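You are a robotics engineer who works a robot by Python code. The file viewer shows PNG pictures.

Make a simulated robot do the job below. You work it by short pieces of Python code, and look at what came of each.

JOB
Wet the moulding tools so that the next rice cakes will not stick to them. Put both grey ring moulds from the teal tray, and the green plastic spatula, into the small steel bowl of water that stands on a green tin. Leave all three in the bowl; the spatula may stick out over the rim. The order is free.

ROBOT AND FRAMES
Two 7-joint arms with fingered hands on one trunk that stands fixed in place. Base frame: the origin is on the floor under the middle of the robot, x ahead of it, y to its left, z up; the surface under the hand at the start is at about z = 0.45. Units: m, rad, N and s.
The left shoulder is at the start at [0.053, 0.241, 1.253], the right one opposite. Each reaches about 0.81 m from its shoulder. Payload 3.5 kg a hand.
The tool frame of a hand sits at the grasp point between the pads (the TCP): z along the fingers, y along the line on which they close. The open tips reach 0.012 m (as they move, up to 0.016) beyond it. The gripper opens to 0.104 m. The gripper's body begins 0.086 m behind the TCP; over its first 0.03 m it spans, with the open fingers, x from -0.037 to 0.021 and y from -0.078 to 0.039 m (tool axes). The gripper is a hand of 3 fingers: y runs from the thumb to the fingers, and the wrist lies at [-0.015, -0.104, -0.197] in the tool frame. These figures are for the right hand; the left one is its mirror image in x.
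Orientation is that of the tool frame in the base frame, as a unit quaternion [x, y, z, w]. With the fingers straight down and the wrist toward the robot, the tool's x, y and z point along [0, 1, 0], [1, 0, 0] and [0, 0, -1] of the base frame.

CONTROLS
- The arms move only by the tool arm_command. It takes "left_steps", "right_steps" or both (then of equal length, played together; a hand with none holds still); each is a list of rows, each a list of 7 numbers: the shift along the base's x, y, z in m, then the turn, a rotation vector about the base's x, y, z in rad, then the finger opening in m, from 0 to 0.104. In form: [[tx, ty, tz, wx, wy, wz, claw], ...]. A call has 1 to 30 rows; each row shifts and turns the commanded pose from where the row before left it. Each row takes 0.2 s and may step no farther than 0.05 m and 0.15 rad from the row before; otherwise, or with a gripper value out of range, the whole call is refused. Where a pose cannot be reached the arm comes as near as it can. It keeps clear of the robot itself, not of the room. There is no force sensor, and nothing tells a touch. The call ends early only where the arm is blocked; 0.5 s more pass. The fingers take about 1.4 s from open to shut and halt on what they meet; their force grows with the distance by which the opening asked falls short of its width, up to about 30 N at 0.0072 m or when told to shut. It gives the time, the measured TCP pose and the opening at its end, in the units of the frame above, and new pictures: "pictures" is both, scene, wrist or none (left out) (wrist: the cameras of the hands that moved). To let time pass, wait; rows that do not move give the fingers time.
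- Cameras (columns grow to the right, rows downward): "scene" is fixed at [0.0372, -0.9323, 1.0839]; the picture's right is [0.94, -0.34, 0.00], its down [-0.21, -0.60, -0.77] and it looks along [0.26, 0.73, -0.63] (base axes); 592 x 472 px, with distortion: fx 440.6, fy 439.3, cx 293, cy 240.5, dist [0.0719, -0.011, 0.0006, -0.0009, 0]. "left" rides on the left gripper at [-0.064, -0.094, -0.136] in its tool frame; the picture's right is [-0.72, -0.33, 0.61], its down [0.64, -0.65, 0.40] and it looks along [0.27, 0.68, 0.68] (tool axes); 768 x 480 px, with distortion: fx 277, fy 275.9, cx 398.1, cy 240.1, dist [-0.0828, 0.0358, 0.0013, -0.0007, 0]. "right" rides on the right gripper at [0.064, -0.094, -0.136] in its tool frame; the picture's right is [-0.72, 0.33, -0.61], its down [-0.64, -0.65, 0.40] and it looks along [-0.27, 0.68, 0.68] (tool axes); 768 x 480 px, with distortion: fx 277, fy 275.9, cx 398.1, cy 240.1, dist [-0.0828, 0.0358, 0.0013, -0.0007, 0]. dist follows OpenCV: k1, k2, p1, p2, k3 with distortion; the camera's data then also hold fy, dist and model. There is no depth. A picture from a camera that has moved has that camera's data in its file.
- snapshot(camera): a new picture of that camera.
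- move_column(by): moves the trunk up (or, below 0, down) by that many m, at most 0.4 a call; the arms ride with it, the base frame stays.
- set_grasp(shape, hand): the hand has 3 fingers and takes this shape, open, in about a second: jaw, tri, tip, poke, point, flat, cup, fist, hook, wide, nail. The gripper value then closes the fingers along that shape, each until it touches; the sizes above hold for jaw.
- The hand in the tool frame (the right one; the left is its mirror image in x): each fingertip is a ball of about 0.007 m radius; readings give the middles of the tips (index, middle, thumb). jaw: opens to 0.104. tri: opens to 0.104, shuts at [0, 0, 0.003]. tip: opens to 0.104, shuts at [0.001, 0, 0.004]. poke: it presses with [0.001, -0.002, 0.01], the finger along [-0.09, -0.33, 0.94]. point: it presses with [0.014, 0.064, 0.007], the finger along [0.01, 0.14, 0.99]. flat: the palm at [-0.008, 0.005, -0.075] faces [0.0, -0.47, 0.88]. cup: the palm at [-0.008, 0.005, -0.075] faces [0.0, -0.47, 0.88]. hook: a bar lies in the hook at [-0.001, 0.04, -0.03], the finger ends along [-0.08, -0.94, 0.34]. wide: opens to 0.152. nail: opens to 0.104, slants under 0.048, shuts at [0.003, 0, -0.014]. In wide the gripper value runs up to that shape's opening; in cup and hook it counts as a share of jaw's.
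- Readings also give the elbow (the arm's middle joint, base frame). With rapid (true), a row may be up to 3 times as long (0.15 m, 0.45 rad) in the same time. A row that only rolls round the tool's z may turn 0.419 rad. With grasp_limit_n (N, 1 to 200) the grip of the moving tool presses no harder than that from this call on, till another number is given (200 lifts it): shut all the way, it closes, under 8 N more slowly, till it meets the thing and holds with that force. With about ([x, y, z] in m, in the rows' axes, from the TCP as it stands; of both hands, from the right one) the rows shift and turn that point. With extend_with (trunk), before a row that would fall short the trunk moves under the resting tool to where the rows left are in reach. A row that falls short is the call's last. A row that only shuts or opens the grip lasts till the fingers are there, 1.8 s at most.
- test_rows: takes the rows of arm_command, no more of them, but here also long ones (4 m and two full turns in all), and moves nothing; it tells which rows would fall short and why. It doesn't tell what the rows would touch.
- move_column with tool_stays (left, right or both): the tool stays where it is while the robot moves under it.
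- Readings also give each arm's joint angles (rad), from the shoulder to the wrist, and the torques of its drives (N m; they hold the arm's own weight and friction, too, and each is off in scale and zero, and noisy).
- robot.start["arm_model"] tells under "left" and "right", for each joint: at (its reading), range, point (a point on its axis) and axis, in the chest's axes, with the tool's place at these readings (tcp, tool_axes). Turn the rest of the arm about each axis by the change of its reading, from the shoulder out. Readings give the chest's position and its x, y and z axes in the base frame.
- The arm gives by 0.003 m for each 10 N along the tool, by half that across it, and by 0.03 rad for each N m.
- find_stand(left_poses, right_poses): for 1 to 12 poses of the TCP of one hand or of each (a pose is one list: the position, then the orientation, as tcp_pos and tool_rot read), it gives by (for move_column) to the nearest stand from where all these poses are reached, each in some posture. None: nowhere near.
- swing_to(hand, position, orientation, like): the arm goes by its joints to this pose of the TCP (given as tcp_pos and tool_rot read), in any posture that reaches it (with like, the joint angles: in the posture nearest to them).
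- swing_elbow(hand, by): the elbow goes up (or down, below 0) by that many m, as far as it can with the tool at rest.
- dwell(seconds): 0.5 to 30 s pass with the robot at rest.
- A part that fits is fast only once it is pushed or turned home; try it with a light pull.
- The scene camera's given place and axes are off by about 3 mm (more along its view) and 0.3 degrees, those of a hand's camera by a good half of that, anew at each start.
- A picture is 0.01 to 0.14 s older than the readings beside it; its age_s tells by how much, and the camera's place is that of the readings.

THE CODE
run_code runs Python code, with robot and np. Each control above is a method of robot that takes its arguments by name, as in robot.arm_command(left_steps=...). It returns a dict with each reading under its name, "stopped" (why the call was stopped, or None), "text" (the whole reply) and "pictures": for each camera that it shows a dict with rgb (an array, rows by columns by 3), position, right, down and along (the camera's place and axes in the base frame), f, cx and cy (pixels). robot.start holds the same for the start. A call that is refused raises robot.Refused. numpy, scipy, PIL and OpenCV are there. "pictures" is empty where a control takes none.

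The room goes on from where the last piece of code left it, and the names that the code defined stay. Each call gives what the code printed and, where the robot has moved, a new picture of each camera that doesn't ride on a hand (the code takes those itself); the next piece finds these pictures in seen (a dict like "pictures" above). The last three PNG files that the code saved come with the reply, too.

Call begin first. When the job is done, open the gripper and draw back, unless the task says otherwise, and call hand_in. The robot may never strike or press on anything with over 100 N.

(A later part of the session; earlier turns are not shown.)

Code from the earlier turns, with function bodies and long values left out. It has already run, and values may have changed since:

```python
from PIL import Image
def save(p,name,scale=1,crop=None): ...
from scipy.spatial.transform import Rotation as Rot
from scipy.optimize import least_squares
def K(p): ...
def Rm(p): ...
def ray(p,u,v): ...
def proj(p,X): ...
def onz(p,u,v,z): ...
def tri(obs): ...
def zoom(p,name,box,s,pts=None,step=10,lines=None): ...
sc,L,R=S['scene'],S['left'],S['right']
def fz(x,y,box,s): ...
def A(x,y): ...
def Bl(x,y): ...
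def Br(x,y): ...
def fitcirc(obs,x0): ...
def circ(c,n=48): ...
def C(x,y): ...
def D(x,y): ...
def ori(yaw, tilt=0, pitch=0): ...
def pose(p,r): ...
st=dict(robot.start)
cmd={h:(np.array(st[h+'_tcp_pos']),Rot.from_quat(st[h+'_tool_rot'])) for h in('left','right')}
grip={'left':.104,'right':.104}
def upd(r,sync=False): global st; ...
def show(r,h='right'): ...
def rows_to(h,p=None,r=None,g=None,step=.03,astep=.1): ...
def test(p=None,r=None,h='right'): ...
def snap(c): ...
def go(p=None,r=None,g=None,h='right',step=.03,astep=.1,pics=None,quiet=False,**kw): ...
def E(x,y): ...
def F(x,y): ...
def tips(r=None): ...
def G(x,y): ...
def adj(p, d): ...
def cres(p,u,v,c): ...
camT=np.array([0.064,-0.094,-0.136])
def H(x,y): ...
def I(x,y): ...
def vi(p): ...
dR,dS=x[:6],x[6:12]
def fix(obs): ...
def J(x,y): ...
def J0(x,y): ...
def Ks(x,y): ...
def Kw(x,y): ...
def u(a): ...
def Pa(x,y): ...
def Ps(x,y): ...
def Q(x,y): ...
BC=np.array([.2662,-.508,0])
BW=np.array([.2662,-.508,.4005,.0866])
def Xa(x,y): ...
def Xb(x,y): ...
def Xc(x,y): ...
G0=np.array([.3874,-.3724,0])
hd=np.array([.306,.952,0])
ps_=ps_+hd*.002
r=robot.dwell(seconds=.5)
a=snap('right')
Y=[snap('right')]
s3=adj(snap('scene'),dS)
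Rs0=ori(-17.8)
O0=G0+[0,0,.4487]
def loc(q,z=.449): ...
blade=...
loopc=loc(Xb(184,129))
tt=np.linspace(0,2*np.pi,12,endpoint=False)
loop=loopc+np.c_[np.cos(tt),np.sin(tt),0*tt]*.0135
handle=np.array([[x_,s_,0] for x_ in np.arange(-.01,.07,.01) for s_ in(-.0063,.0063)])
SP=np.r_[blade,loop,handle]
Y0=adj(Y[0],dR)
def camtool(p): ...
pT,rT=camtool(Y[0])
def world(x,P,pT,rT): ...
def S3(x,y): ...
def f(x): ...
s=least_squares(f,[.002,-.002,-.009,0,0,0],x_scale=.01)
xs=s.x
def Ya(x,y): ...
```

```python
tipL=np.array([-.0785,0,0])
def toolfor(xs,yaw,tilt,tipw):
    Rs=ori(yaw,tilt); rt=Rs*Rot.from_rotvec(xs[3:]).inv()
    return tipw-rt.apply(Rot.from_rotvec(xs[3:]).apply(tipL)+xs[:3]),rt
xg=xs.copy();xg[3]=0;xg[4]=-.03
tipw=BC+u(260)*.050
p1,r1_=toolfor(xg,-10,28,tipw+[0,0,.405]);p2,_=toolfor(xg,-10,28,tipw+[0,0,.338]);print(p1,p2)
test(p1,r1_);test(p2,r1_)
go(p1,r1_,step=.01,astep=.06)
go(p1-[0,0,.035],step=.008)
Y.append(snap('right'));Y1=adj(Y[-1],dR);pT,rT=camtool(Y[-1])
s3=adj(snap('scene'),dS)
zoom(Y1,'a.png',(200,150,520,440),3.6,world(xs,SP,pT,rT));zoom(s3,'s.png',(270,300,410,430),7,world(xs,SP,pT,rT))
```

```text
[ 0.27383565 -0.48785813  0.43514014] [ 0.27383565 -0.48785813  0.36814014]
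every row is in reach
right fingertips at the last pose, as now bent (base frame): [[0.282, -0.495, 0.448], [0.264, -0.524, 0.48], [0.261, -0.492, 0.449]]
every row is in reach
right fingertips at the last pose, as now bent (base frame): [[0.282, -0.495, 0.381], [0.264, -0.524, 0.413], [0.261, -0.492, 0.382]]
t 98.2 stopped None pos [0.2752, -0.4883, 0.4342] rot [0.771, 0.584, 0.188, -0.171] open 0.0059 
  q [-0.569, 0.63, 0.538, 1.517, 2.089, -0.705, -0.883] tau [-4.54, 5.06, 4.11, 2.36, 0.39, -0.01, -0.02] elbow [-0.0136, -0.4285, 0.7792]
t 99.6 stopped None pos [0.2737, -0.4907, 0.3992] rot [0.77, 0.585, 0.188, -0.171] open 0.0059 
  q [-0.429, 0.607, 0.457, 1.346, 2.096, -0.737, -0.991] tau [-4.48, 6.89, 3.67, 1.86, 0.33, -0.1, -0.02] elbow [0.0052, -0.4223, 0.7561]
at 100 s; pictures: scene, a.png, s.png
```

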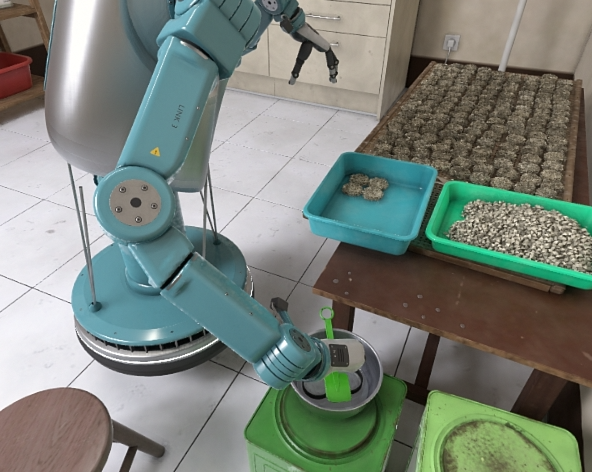

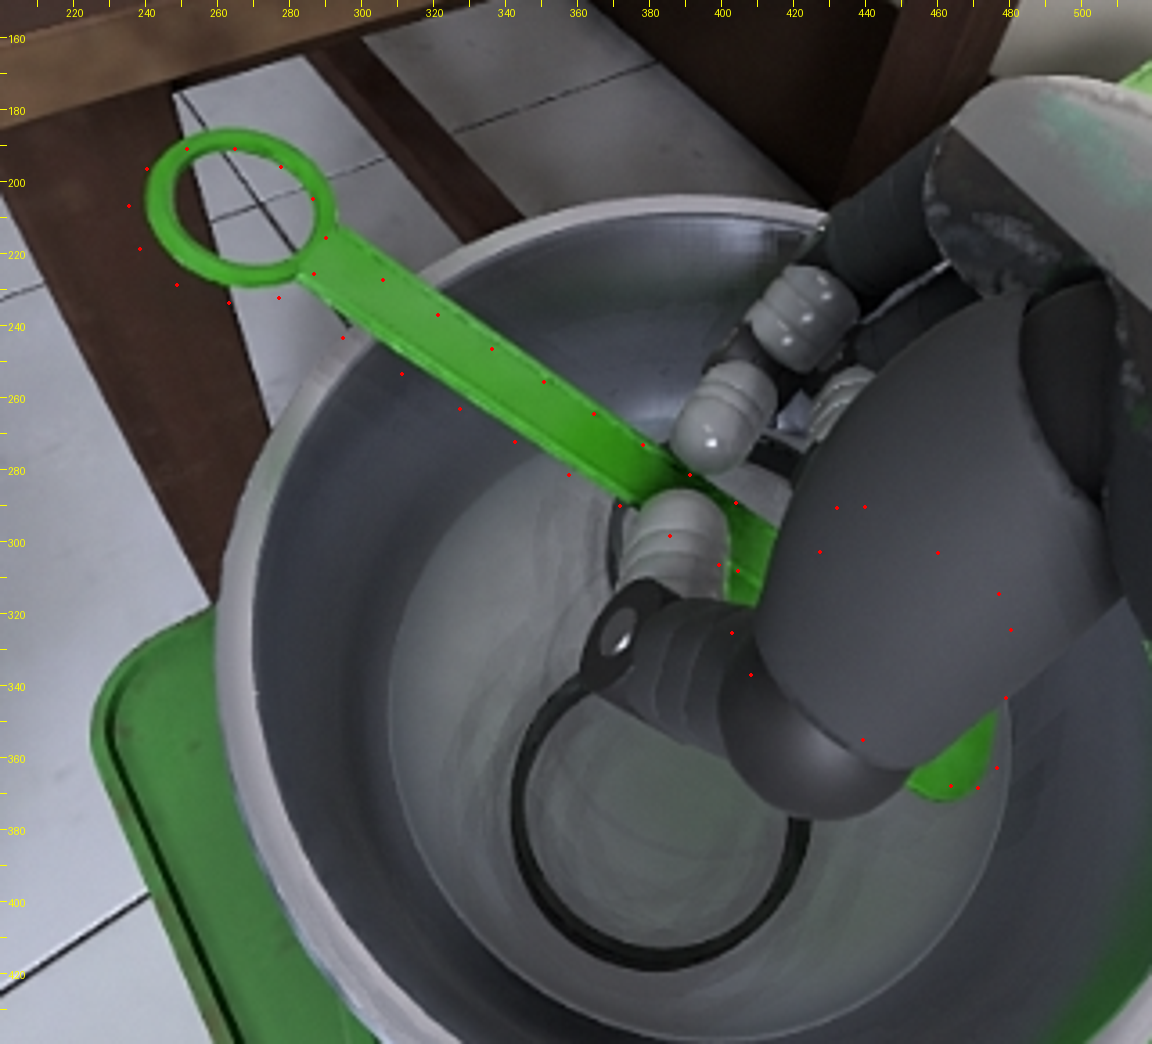

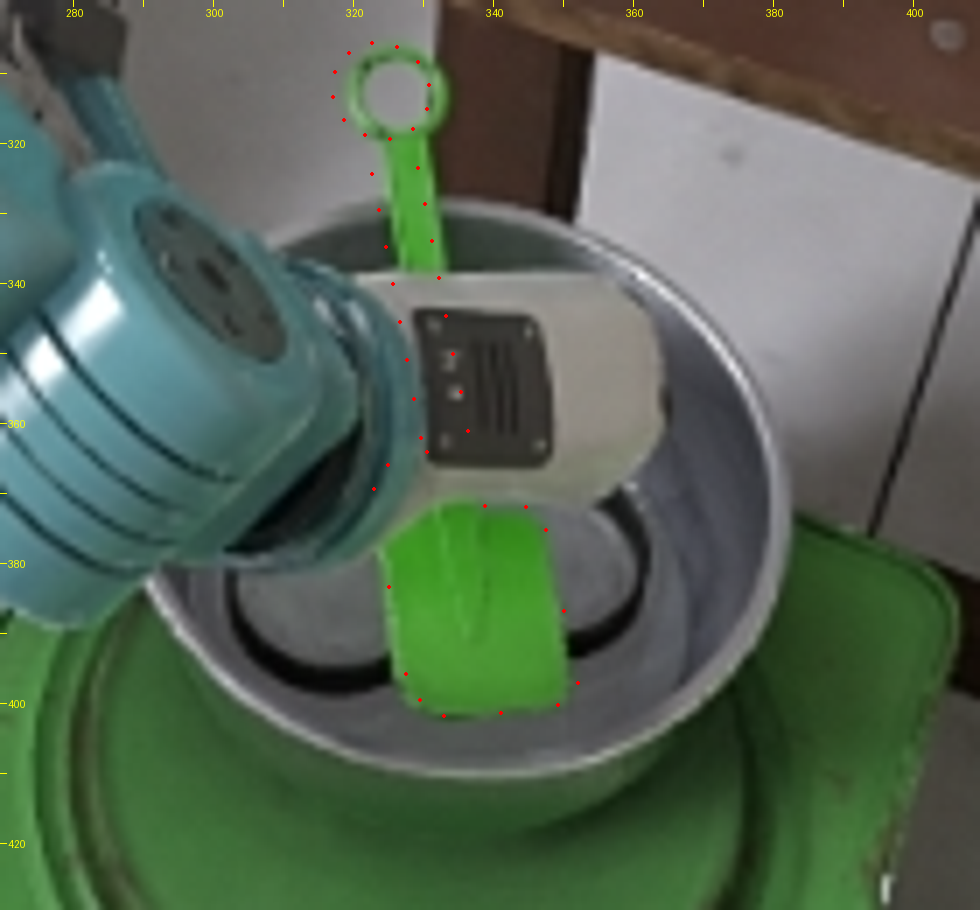

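```python
def S4(x,y): return np.array(fz(x,y,(270,300),7))
def Y4(x,y): return np.array(fz(x,y,(200,150),3.6))
def f(x):
    out=list((proj(Y1,world(x,[loopc],pT,rT))[0]-Y4(240,207))/1)
    out+=list((proj(s3,world(x,[loopc],pT,rT))[0]-S4(397,95))/.8)
    out+=list((proj(Y1,world(x,[blade[5]],pT,rT))[0]-Y4(945,798))/2)
    for i,q in ((6,(438,716)),(8,(551,711)),(10,(560,612)),(3,(385,588))):
        out+=list((proj(s3,world(x,[blade[i]],pT,rT))[0]-S4(*q))/1.2)
    out+=list((x[:3]-[.002,-.002,-.009])/.0015)+list(x[3:]/.1)
    return out
s=least_squares(f,xs,x_scale=.01);xs2=s.x;print(xs2.round(4),np.round(s.fun,1))
def report(xs,p,r):
    P=world(xs,SP,p,r); d=P[:,:2]-BC[:2]
    print('blade r,z',np.c_[np.linalg.norm(d[:14],axis=1),P[:14,2]].round(4).tolist())
    ax=world(xs,[[x_,0,.002] for x_ in np.arange(.05,.095,.005)],p,r)
    print('axis underside r,z',np.c_[np.linalg.norm(ax[:,:2]-BC[:2],axis=1),ax[:,2]].round(4).tolist(), ax[-1], P[7])
report(xs2,pT,rT)
p3,r3=toolfor(xs2,-10,27,BC+u(260)*.050+[0,0,.340]);print(p3,(r3*cmd['right'][1].inv()).as_rotvec(),cmd['right'][0]);report(xs2,p3,r3)
```

```text
[ 0.0016 -0.0036 -0.0059 -0.1176 -0.0414 -0.0743] [ 0.7 -0.3 -1.1 -1.3  1.1 -0.2 -0.2 -0.1  0.1 -0.6  0.2  0.  -0.1 -0.2 -0.2 -1.1  2.1 -1.2 -0.4 -0.7]
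blade r,z [[0.008, 0.3978], [0.0164, 0.396], [0.0203, 0.3931], [0.0297, 0.382], [0.0446, 0.3726], [0.0492, 0.3698], [0.0514, 0.3683], [0.0517, 0.369], [0.0549, 0.3704], [0.0539, 0.3728], [0.0404, 0.3808], [0.0271, 0.3897], [0.0207, 0.3922], [0.0109, 0.392]]
axis underside r,z [[0.0638, 0.4252], [0.0683, 0.4275], [0.0728, 0.4297], [0.0772, 0.432], [0.0817, 0.4343], [0.0861, 0.4366], [0.0906, 0.4388], [0.095, 0.4411], [0.0995, 0.4434]] [ 0.28731499 -0.41078491  0.4433649 ] [ 0.25702846 -0.55884848  0.36904265]
[ 0.27262    -0.48741454  0.36924638] [0.01567857 0.09076323 0.07535624] [ 0.27383565 -0.48785813  0.40014014]
blade r,z [[0.0094, 0.3697], [0.0173, 0.3688], [0.0211, 0.3664], [0.0298, 0.3553], [0.0444, 0.3459], [0.0488, 0.3429], [0.0507, 0.3409], [0.0501, 0.3403], [0.0525, 0.3402], [0.0513, 0.3421], [0.038, 0.35], [0.0253, 0.3591], [0.0191, 0.3619], [0.0091, 0.3627]]
axis underside r,z [[0.0654, 0.3966], [0.0699, 0.3988], [0.0743, 0.4011], [0.0788, 0.4034], [0.0832, 0.4056], [0.0877, 0.4079], [0.0921, 0.4102], [0.0966, 0.4124], [0.101, 0.4147]] [ 0.28374586 -0.40849248  0.41471539] [ 0.25826426 -0.5574184   0.34031344]
at 100 s; pictures: none, as the robot has not moved
```

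```python
go(p3+[0,0,.012],r3,step=.006,astep=.03)
go(p3+[0,0,.004],step=.003)
go(p3,step=.002)
Y.append(snap('right'));Y1=adj(Y[-1],dR);pT,rT=camtool(Y[-1])
s3=adj(snap('scene'),dS)
zoom(Y1,'a.png',(200,150,540,440),3.4,world(xs2,SP,pT,rT));zoom(s3,'s.png',(270,300,410,430),7,world(xs2,SP,pT,rT))
```

```text
t 100.7 stopped None pos [0.2724, -0.4907, 0.3805] rot [0.753, 0.605, 0.15, -0.21] open 0.0059 
  q [-0.354, 0.688, 0.361, 1.251, 2.047, -0.778, -0.953] tau [-3.45, 7.49, 3.77, 1.91, 0.38, -0.17, -0.04] elbow [0.0286, -0.4399, 0.7514]
t 101.5 stopped None pos [0.2731, -0.4886, 0.3725] rot [0.754, 0.604, 0.151, -0.211] open 0.0059 
  q [-0.325, 0.675, 0.349, 1.218, 2.042, -0.785, -0.974] tau [-2.45, 7.19, 3.51, 1.78, 0.37, -0.1, -0.11] elbow [0.033, -0.4383, 0.7455]
t 102.4 stopped None pos [0.2729, -0.49, 0.3683] rot [0.754, 0.604, 0.151, -0.209] open 0.0065 
  q [-0.304, 0.672, 0.344, 1.19, 2.042, -0.792, -0.988] tau [-2.91, 6.69, 2.92, 1.45, 0.19, -0.2, -0.09] elbow [0.0365, -0.438, 0.7435]
at 102 s; pictures: scene, a.png, s.png
```

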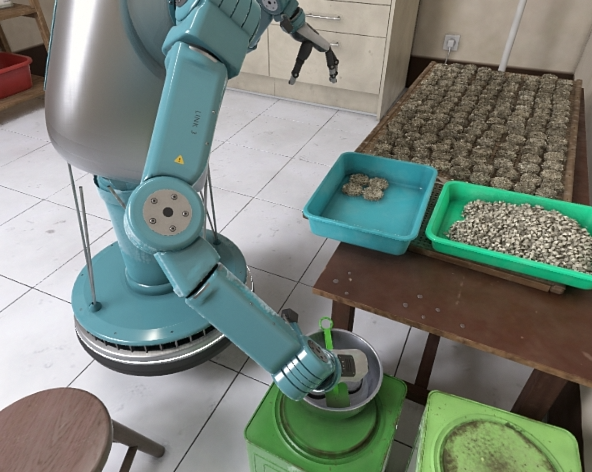

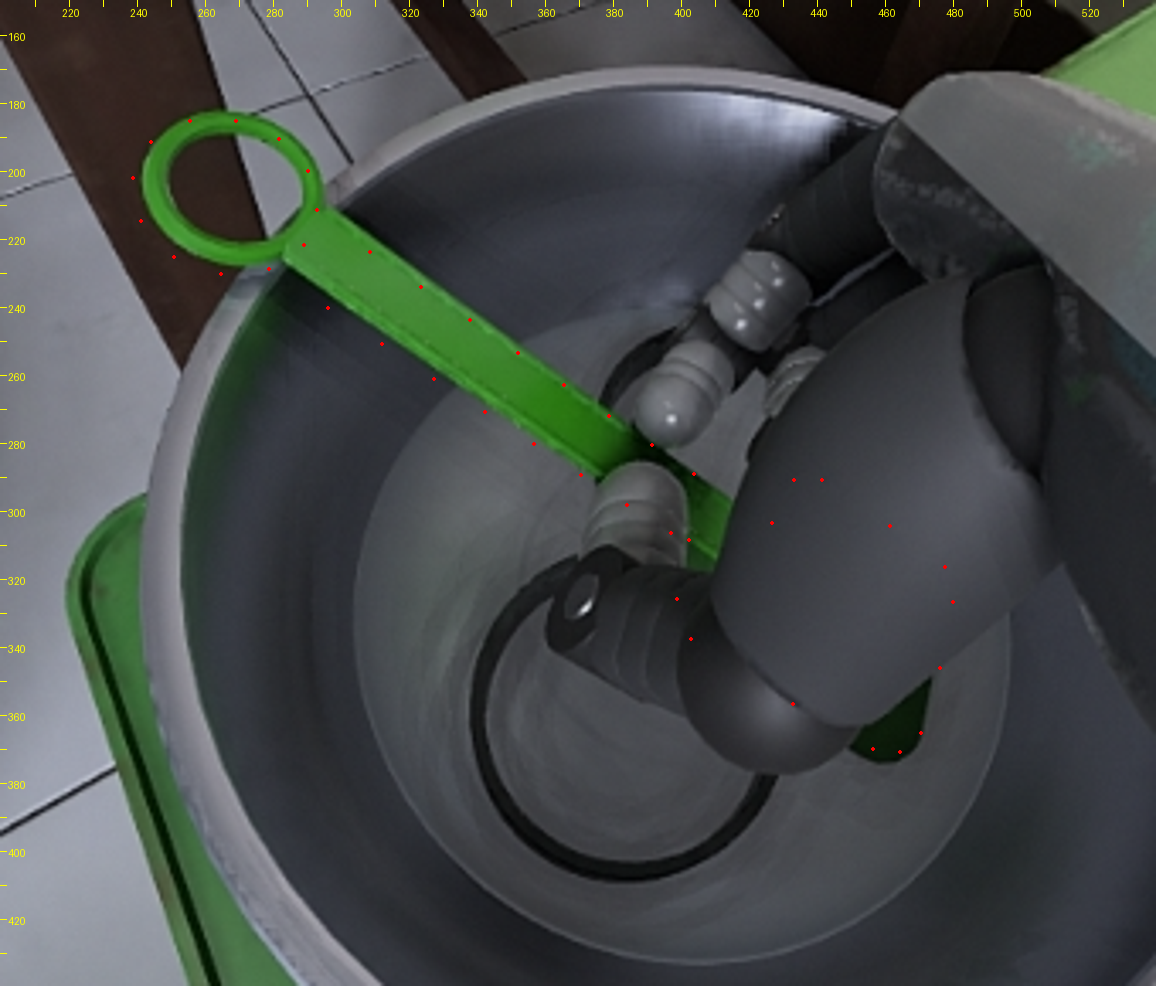

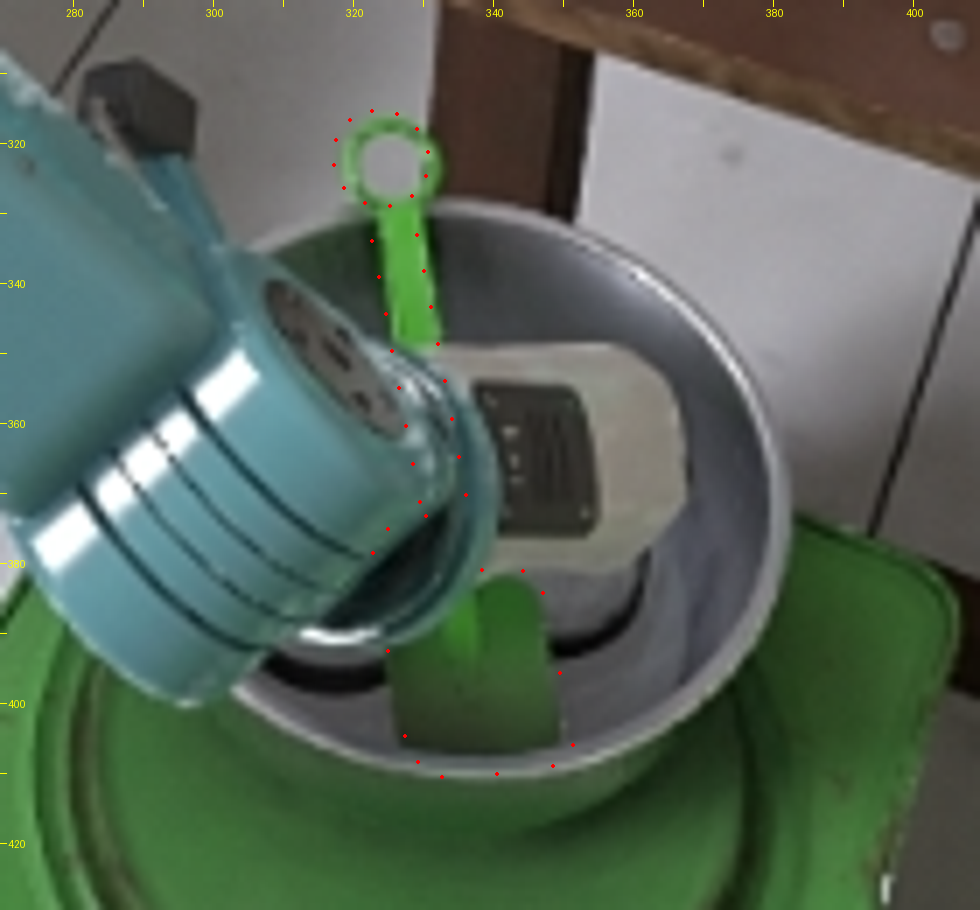

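```python
go(g=.016);go(g=.03);r=robot.dwell(seconds=.7);upd(r);print(r['right_fingertips'])
a=snap('right');zoom(a,'a.png',(200,150,540,440),3.4)
back=-r3.apply([0,0,1])
go(p3+back*.025,step=.005)
a=snap('right');zoom(a,'b.png',(200,150,540,440),3.4)
zoom(adj(snap('scene'),dS),'s.png',(270,300,410,430),7,circ(BW))
```

```text
t 103.7 stopped None pos [0.274, -0.489, 0.3688] rot [0.754, 0.604, 0.151, -0.21] open 0.0158 
  q [-0.304, 0.672, 0.342, 1.19, 2.042, -0.792, -0.988] tau [-2.76, 7.46, 3.47, 1.67, 0.41, -0.21, -0.06] elbow [0.0365, -0.438, 0.7435]
t 104.4 stopped None pos [0.274, -0.4891, 0.3688] rot [0.754, 0.604, 0.151, -0.21] open 0.0292 
  q [-0.304, 0.672, 0.342, 1.19, 2.042, -0.792, -0.988] tau [-2.62, 7.54, 3.45, 1.68, 0.41, -0.18, -0.04] elbow [0.0365, -0.438, 0.7435]
[[0.0021, 0.0217, -0.0142], [-0.0088, -0.0038, -0.047], [0.0015, -0.0227, -0.0162]]
t 106.6 stopped None pos [0.2741, -0.5016, 0.3899] rot [0.754, 0.604, 0.151, -0.21] open 0.029 
  q [-0.363, 0.705, 0.391, 1.243, 2.053, -0.806, -0.944] tau [-3.08, 7.54, 3.91, 1.73, 0.42, -0.21, -0.04] elbow [0.0313, -0.4455, 0.7522]
at 107 s; pictures: scene, a.png, b.png, s.png
```

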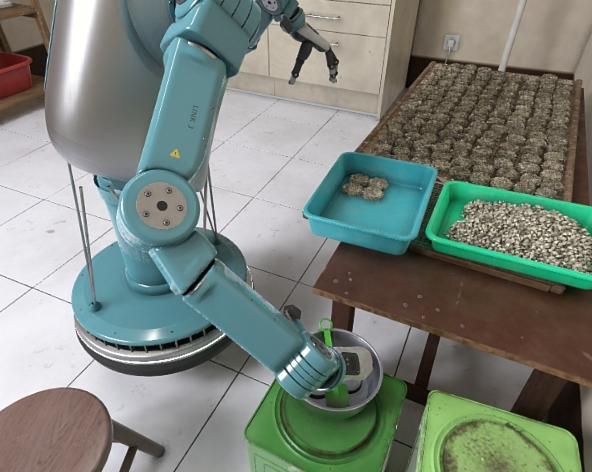

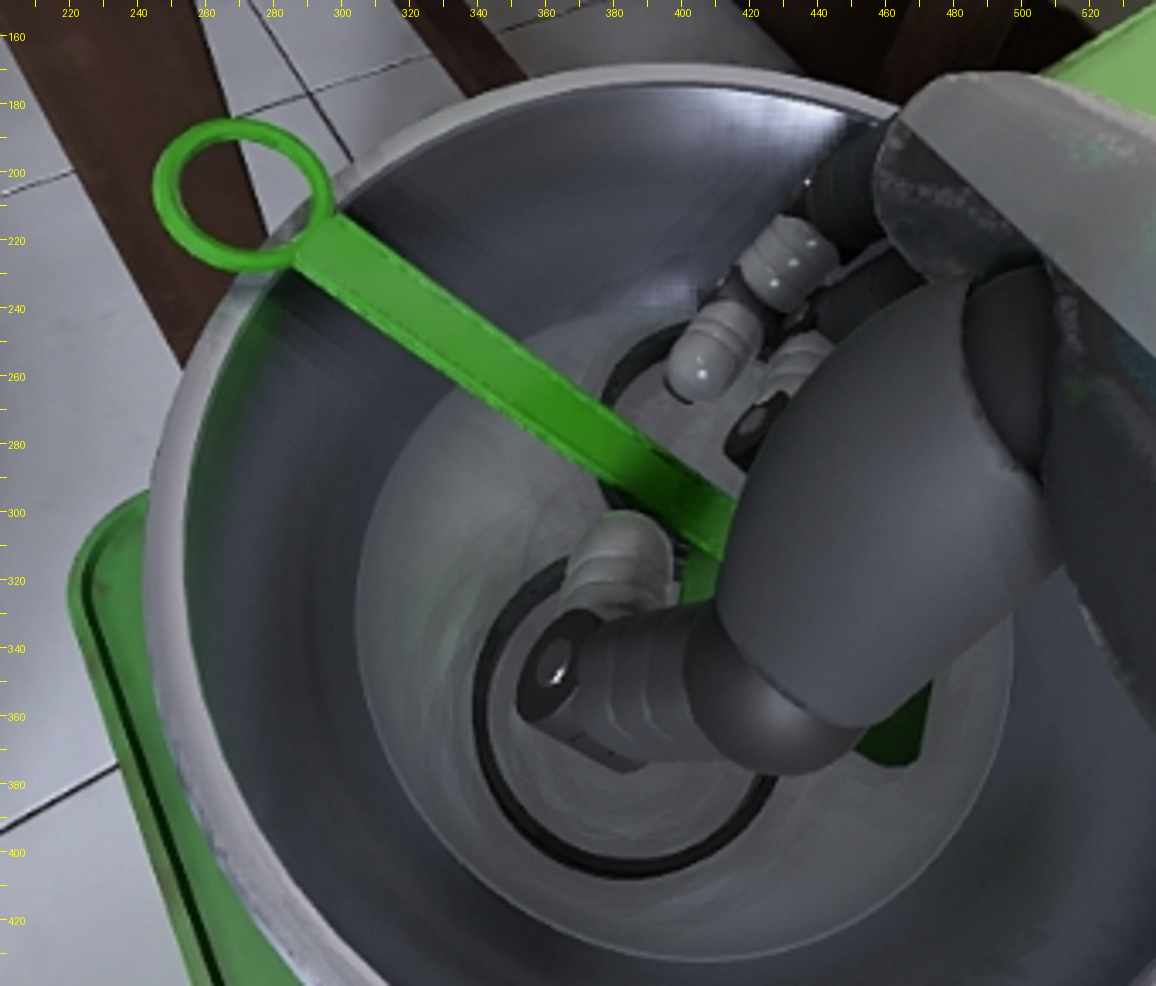

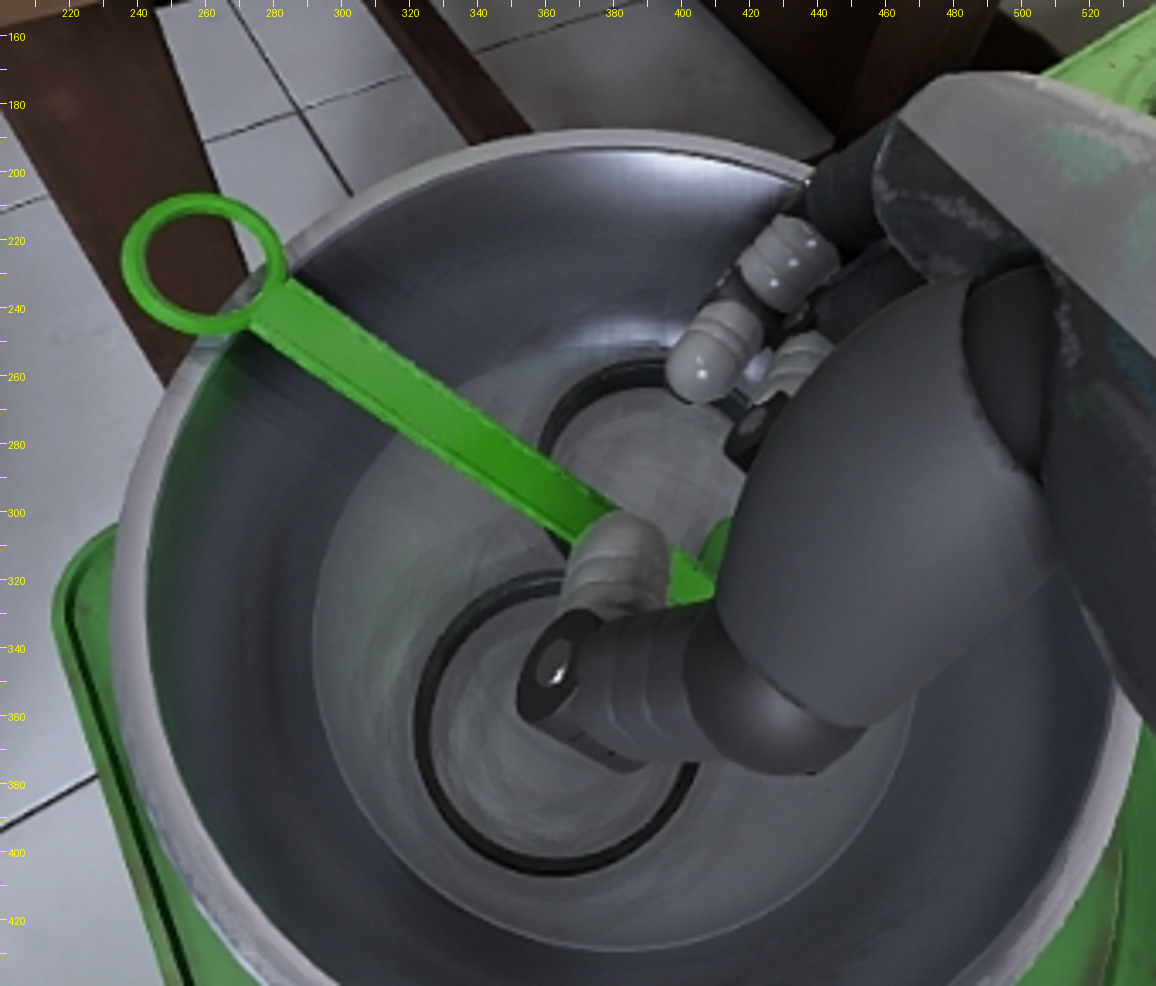

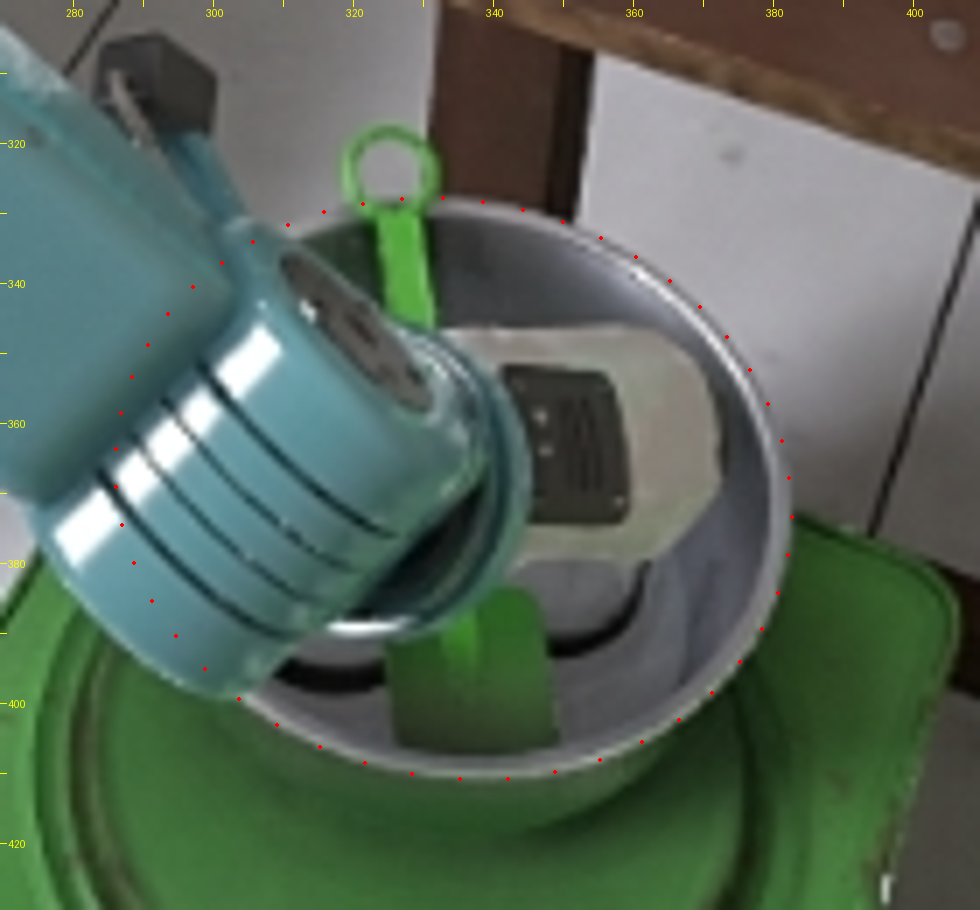

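```python
go(p3+back*.025+[0,0,.07],step=.012)
go([.28,-.54,.52],ori(10),step=.015,astep=.08)
a=snap('right');zoom(a,'a.png',(130,170,440,480),3.4)
r=robot.move_column(by=.2);upd(r,True);show(r);print(r['left_tcp_pos'],r['chest position'])
test([.36,-.46,.78],ori(0))
go([.36,-.46,.78],ori(0),step=.03)
r=robot.set_grasp(shape='jaw',hand='right');upd(r);grip['right']=.104;show(r)
r=robot.dwell(seconds=3)
sf=snap('scene');zoom(sf,'s.png',(270,300,410,430),7)
Image.fromarray(np.hstack([sc['rgb'][130:472,230:592],sf['rgb'][130:472,230:592]])).resize((1448,684),Image.BICUBIC).save('cmp.png')
```

```text
t 108.2 stopped None pos [0.2743, -0.5018, 0.4613] rot [0.753, 0.604, 0.153, -0.212] open 0.029 
  q [-0.642, 0.761, 0.567, 1.529, 2.079, -0.764, -0.775] tau [-2.86, 5.34, 4.25, 1.27, 0.52, -0.13, -0.11] elbow [-0.0012, -0.4588, 0.8093]
t 110.6 stopped None pos [0.2812, -0.5419, 0.5202] rot [0.642, 0.767, 0.0, 0.001] open 0.029 
  q [-0.867, 0.696, 0.84, 1.859, 1.792, -0.635, -1.007] tau [-4.71, 1.83, 5.24, 1.4, 0.34, 0.17, -0.01] elbow [-0.0292, -0.4525, 0.854]
t 113.7 stopped None pos [0.2819, -0.542, 0.7198] rot [0.642, 0.767, 0.002, 0.002] open 0.029 
  q [-0.661, 0.688, 0.763, 1.794, 1.407, -0.908, -0.744] tau [-1.09, 6.83, 4.69, 2.74, 0.32, 0.51, -0.04] elbow [-0.0614, -0.4463, 0.97]
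[0.4862, 0.1674, 0.8663] [0.0681, 0.0004, 1.1354]
every row is in reach
right fingertips at the last pose, as now bent (base frame): [[0.38, -0.457, 0.794], [0.354, -0.469, 0.827], [0.335, -0.459, 0.795]]
t 115.1 stopped None pos [0.3575, -0.4603, 0.7795] rot [0.705, 0.709, -0.004, -0.004] open 0.029 
  q [-0.483, 0.754, 0.614, 2.154, 0.92, -1.077, 0.023] tau [0.16, 6.83, 4.7, 3.2, 0.11, 0.68, -0.07] elbow [-0.0234, -0.4572, 0.9552]
t 116.0 stopped None pos [0.3575, -0.4602, 0.7794] rot [0.705, 0.709, -0.003, -0.004] open 0.0964 
  q [-0.483, 0.752, 0.614, 2.152, 0.923, -1.075, 0.021] tau [0.69, 6.95, 4.41, 3.33, 0.02, 0.63, -0.05] elbow [-0.0234, -0.4572, 0.9552]
at 119 s; pictures: scene, a.png, s.png, cmp.png
```

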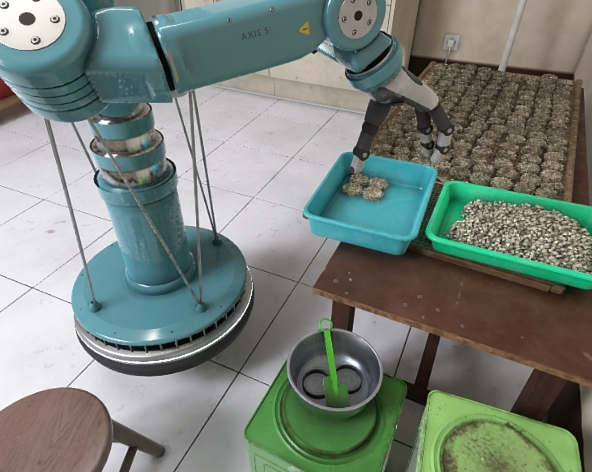

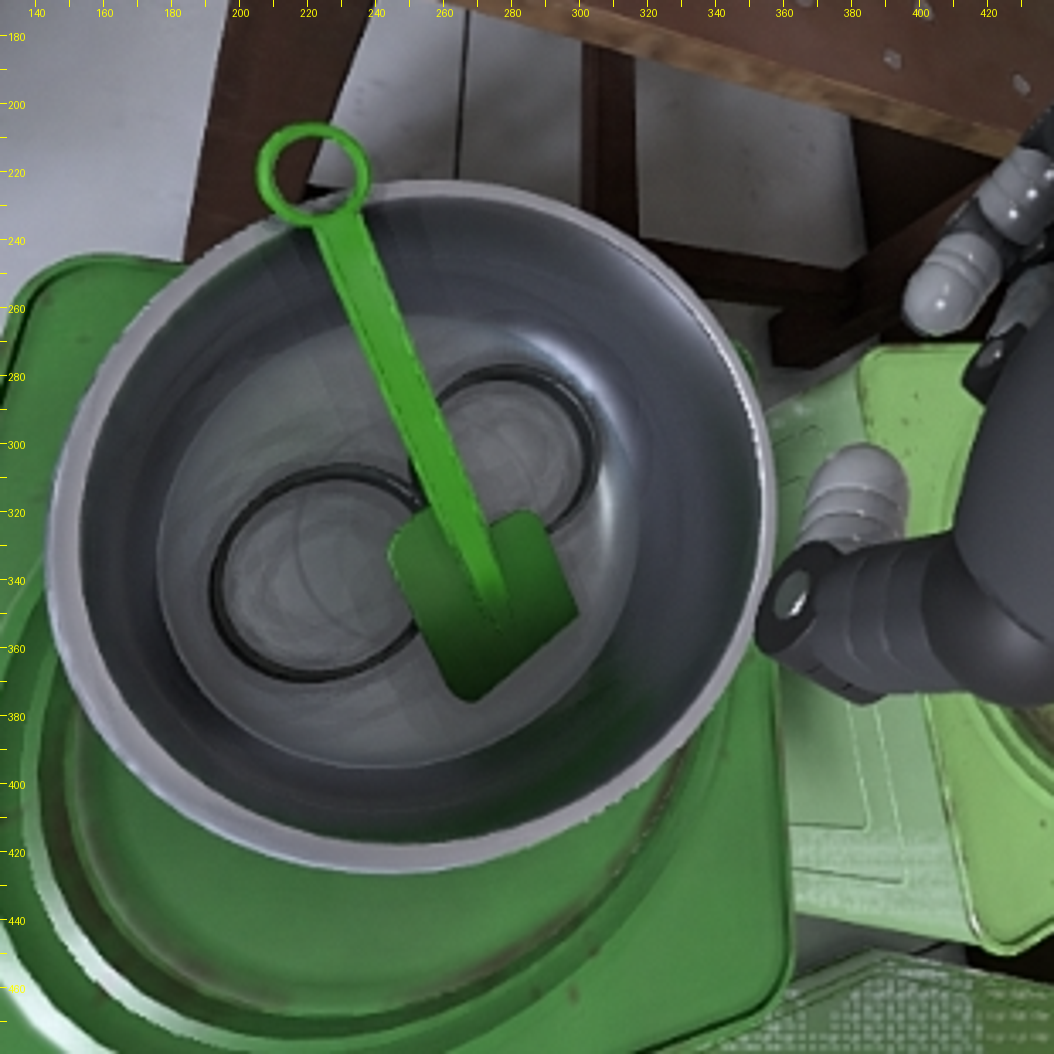

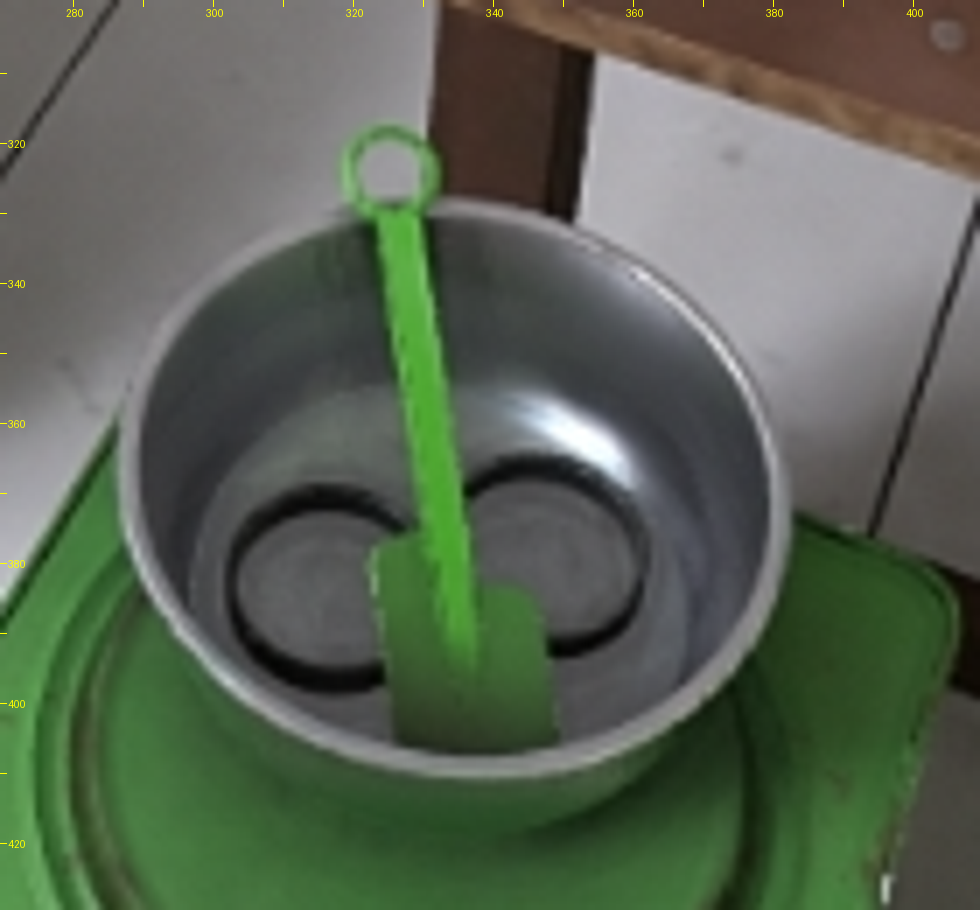

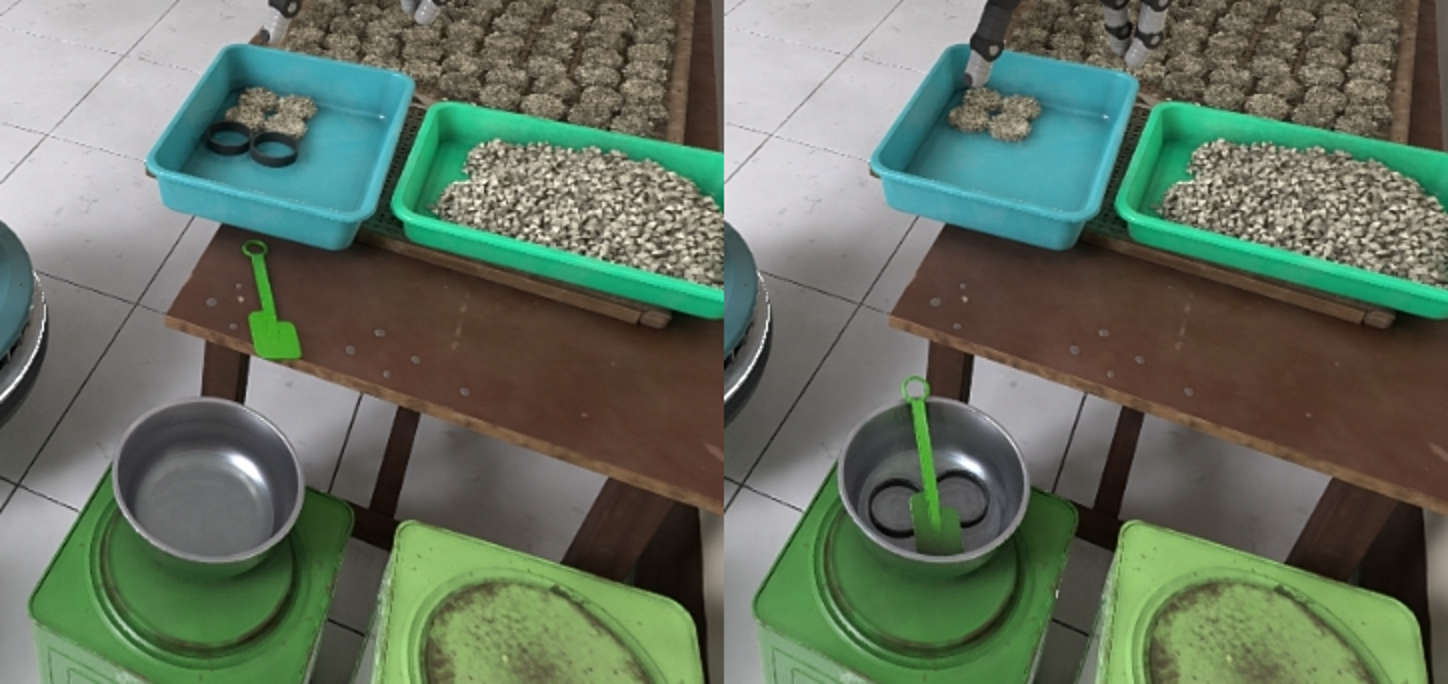

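Request:
hand_in()

```text
Handed in.
```

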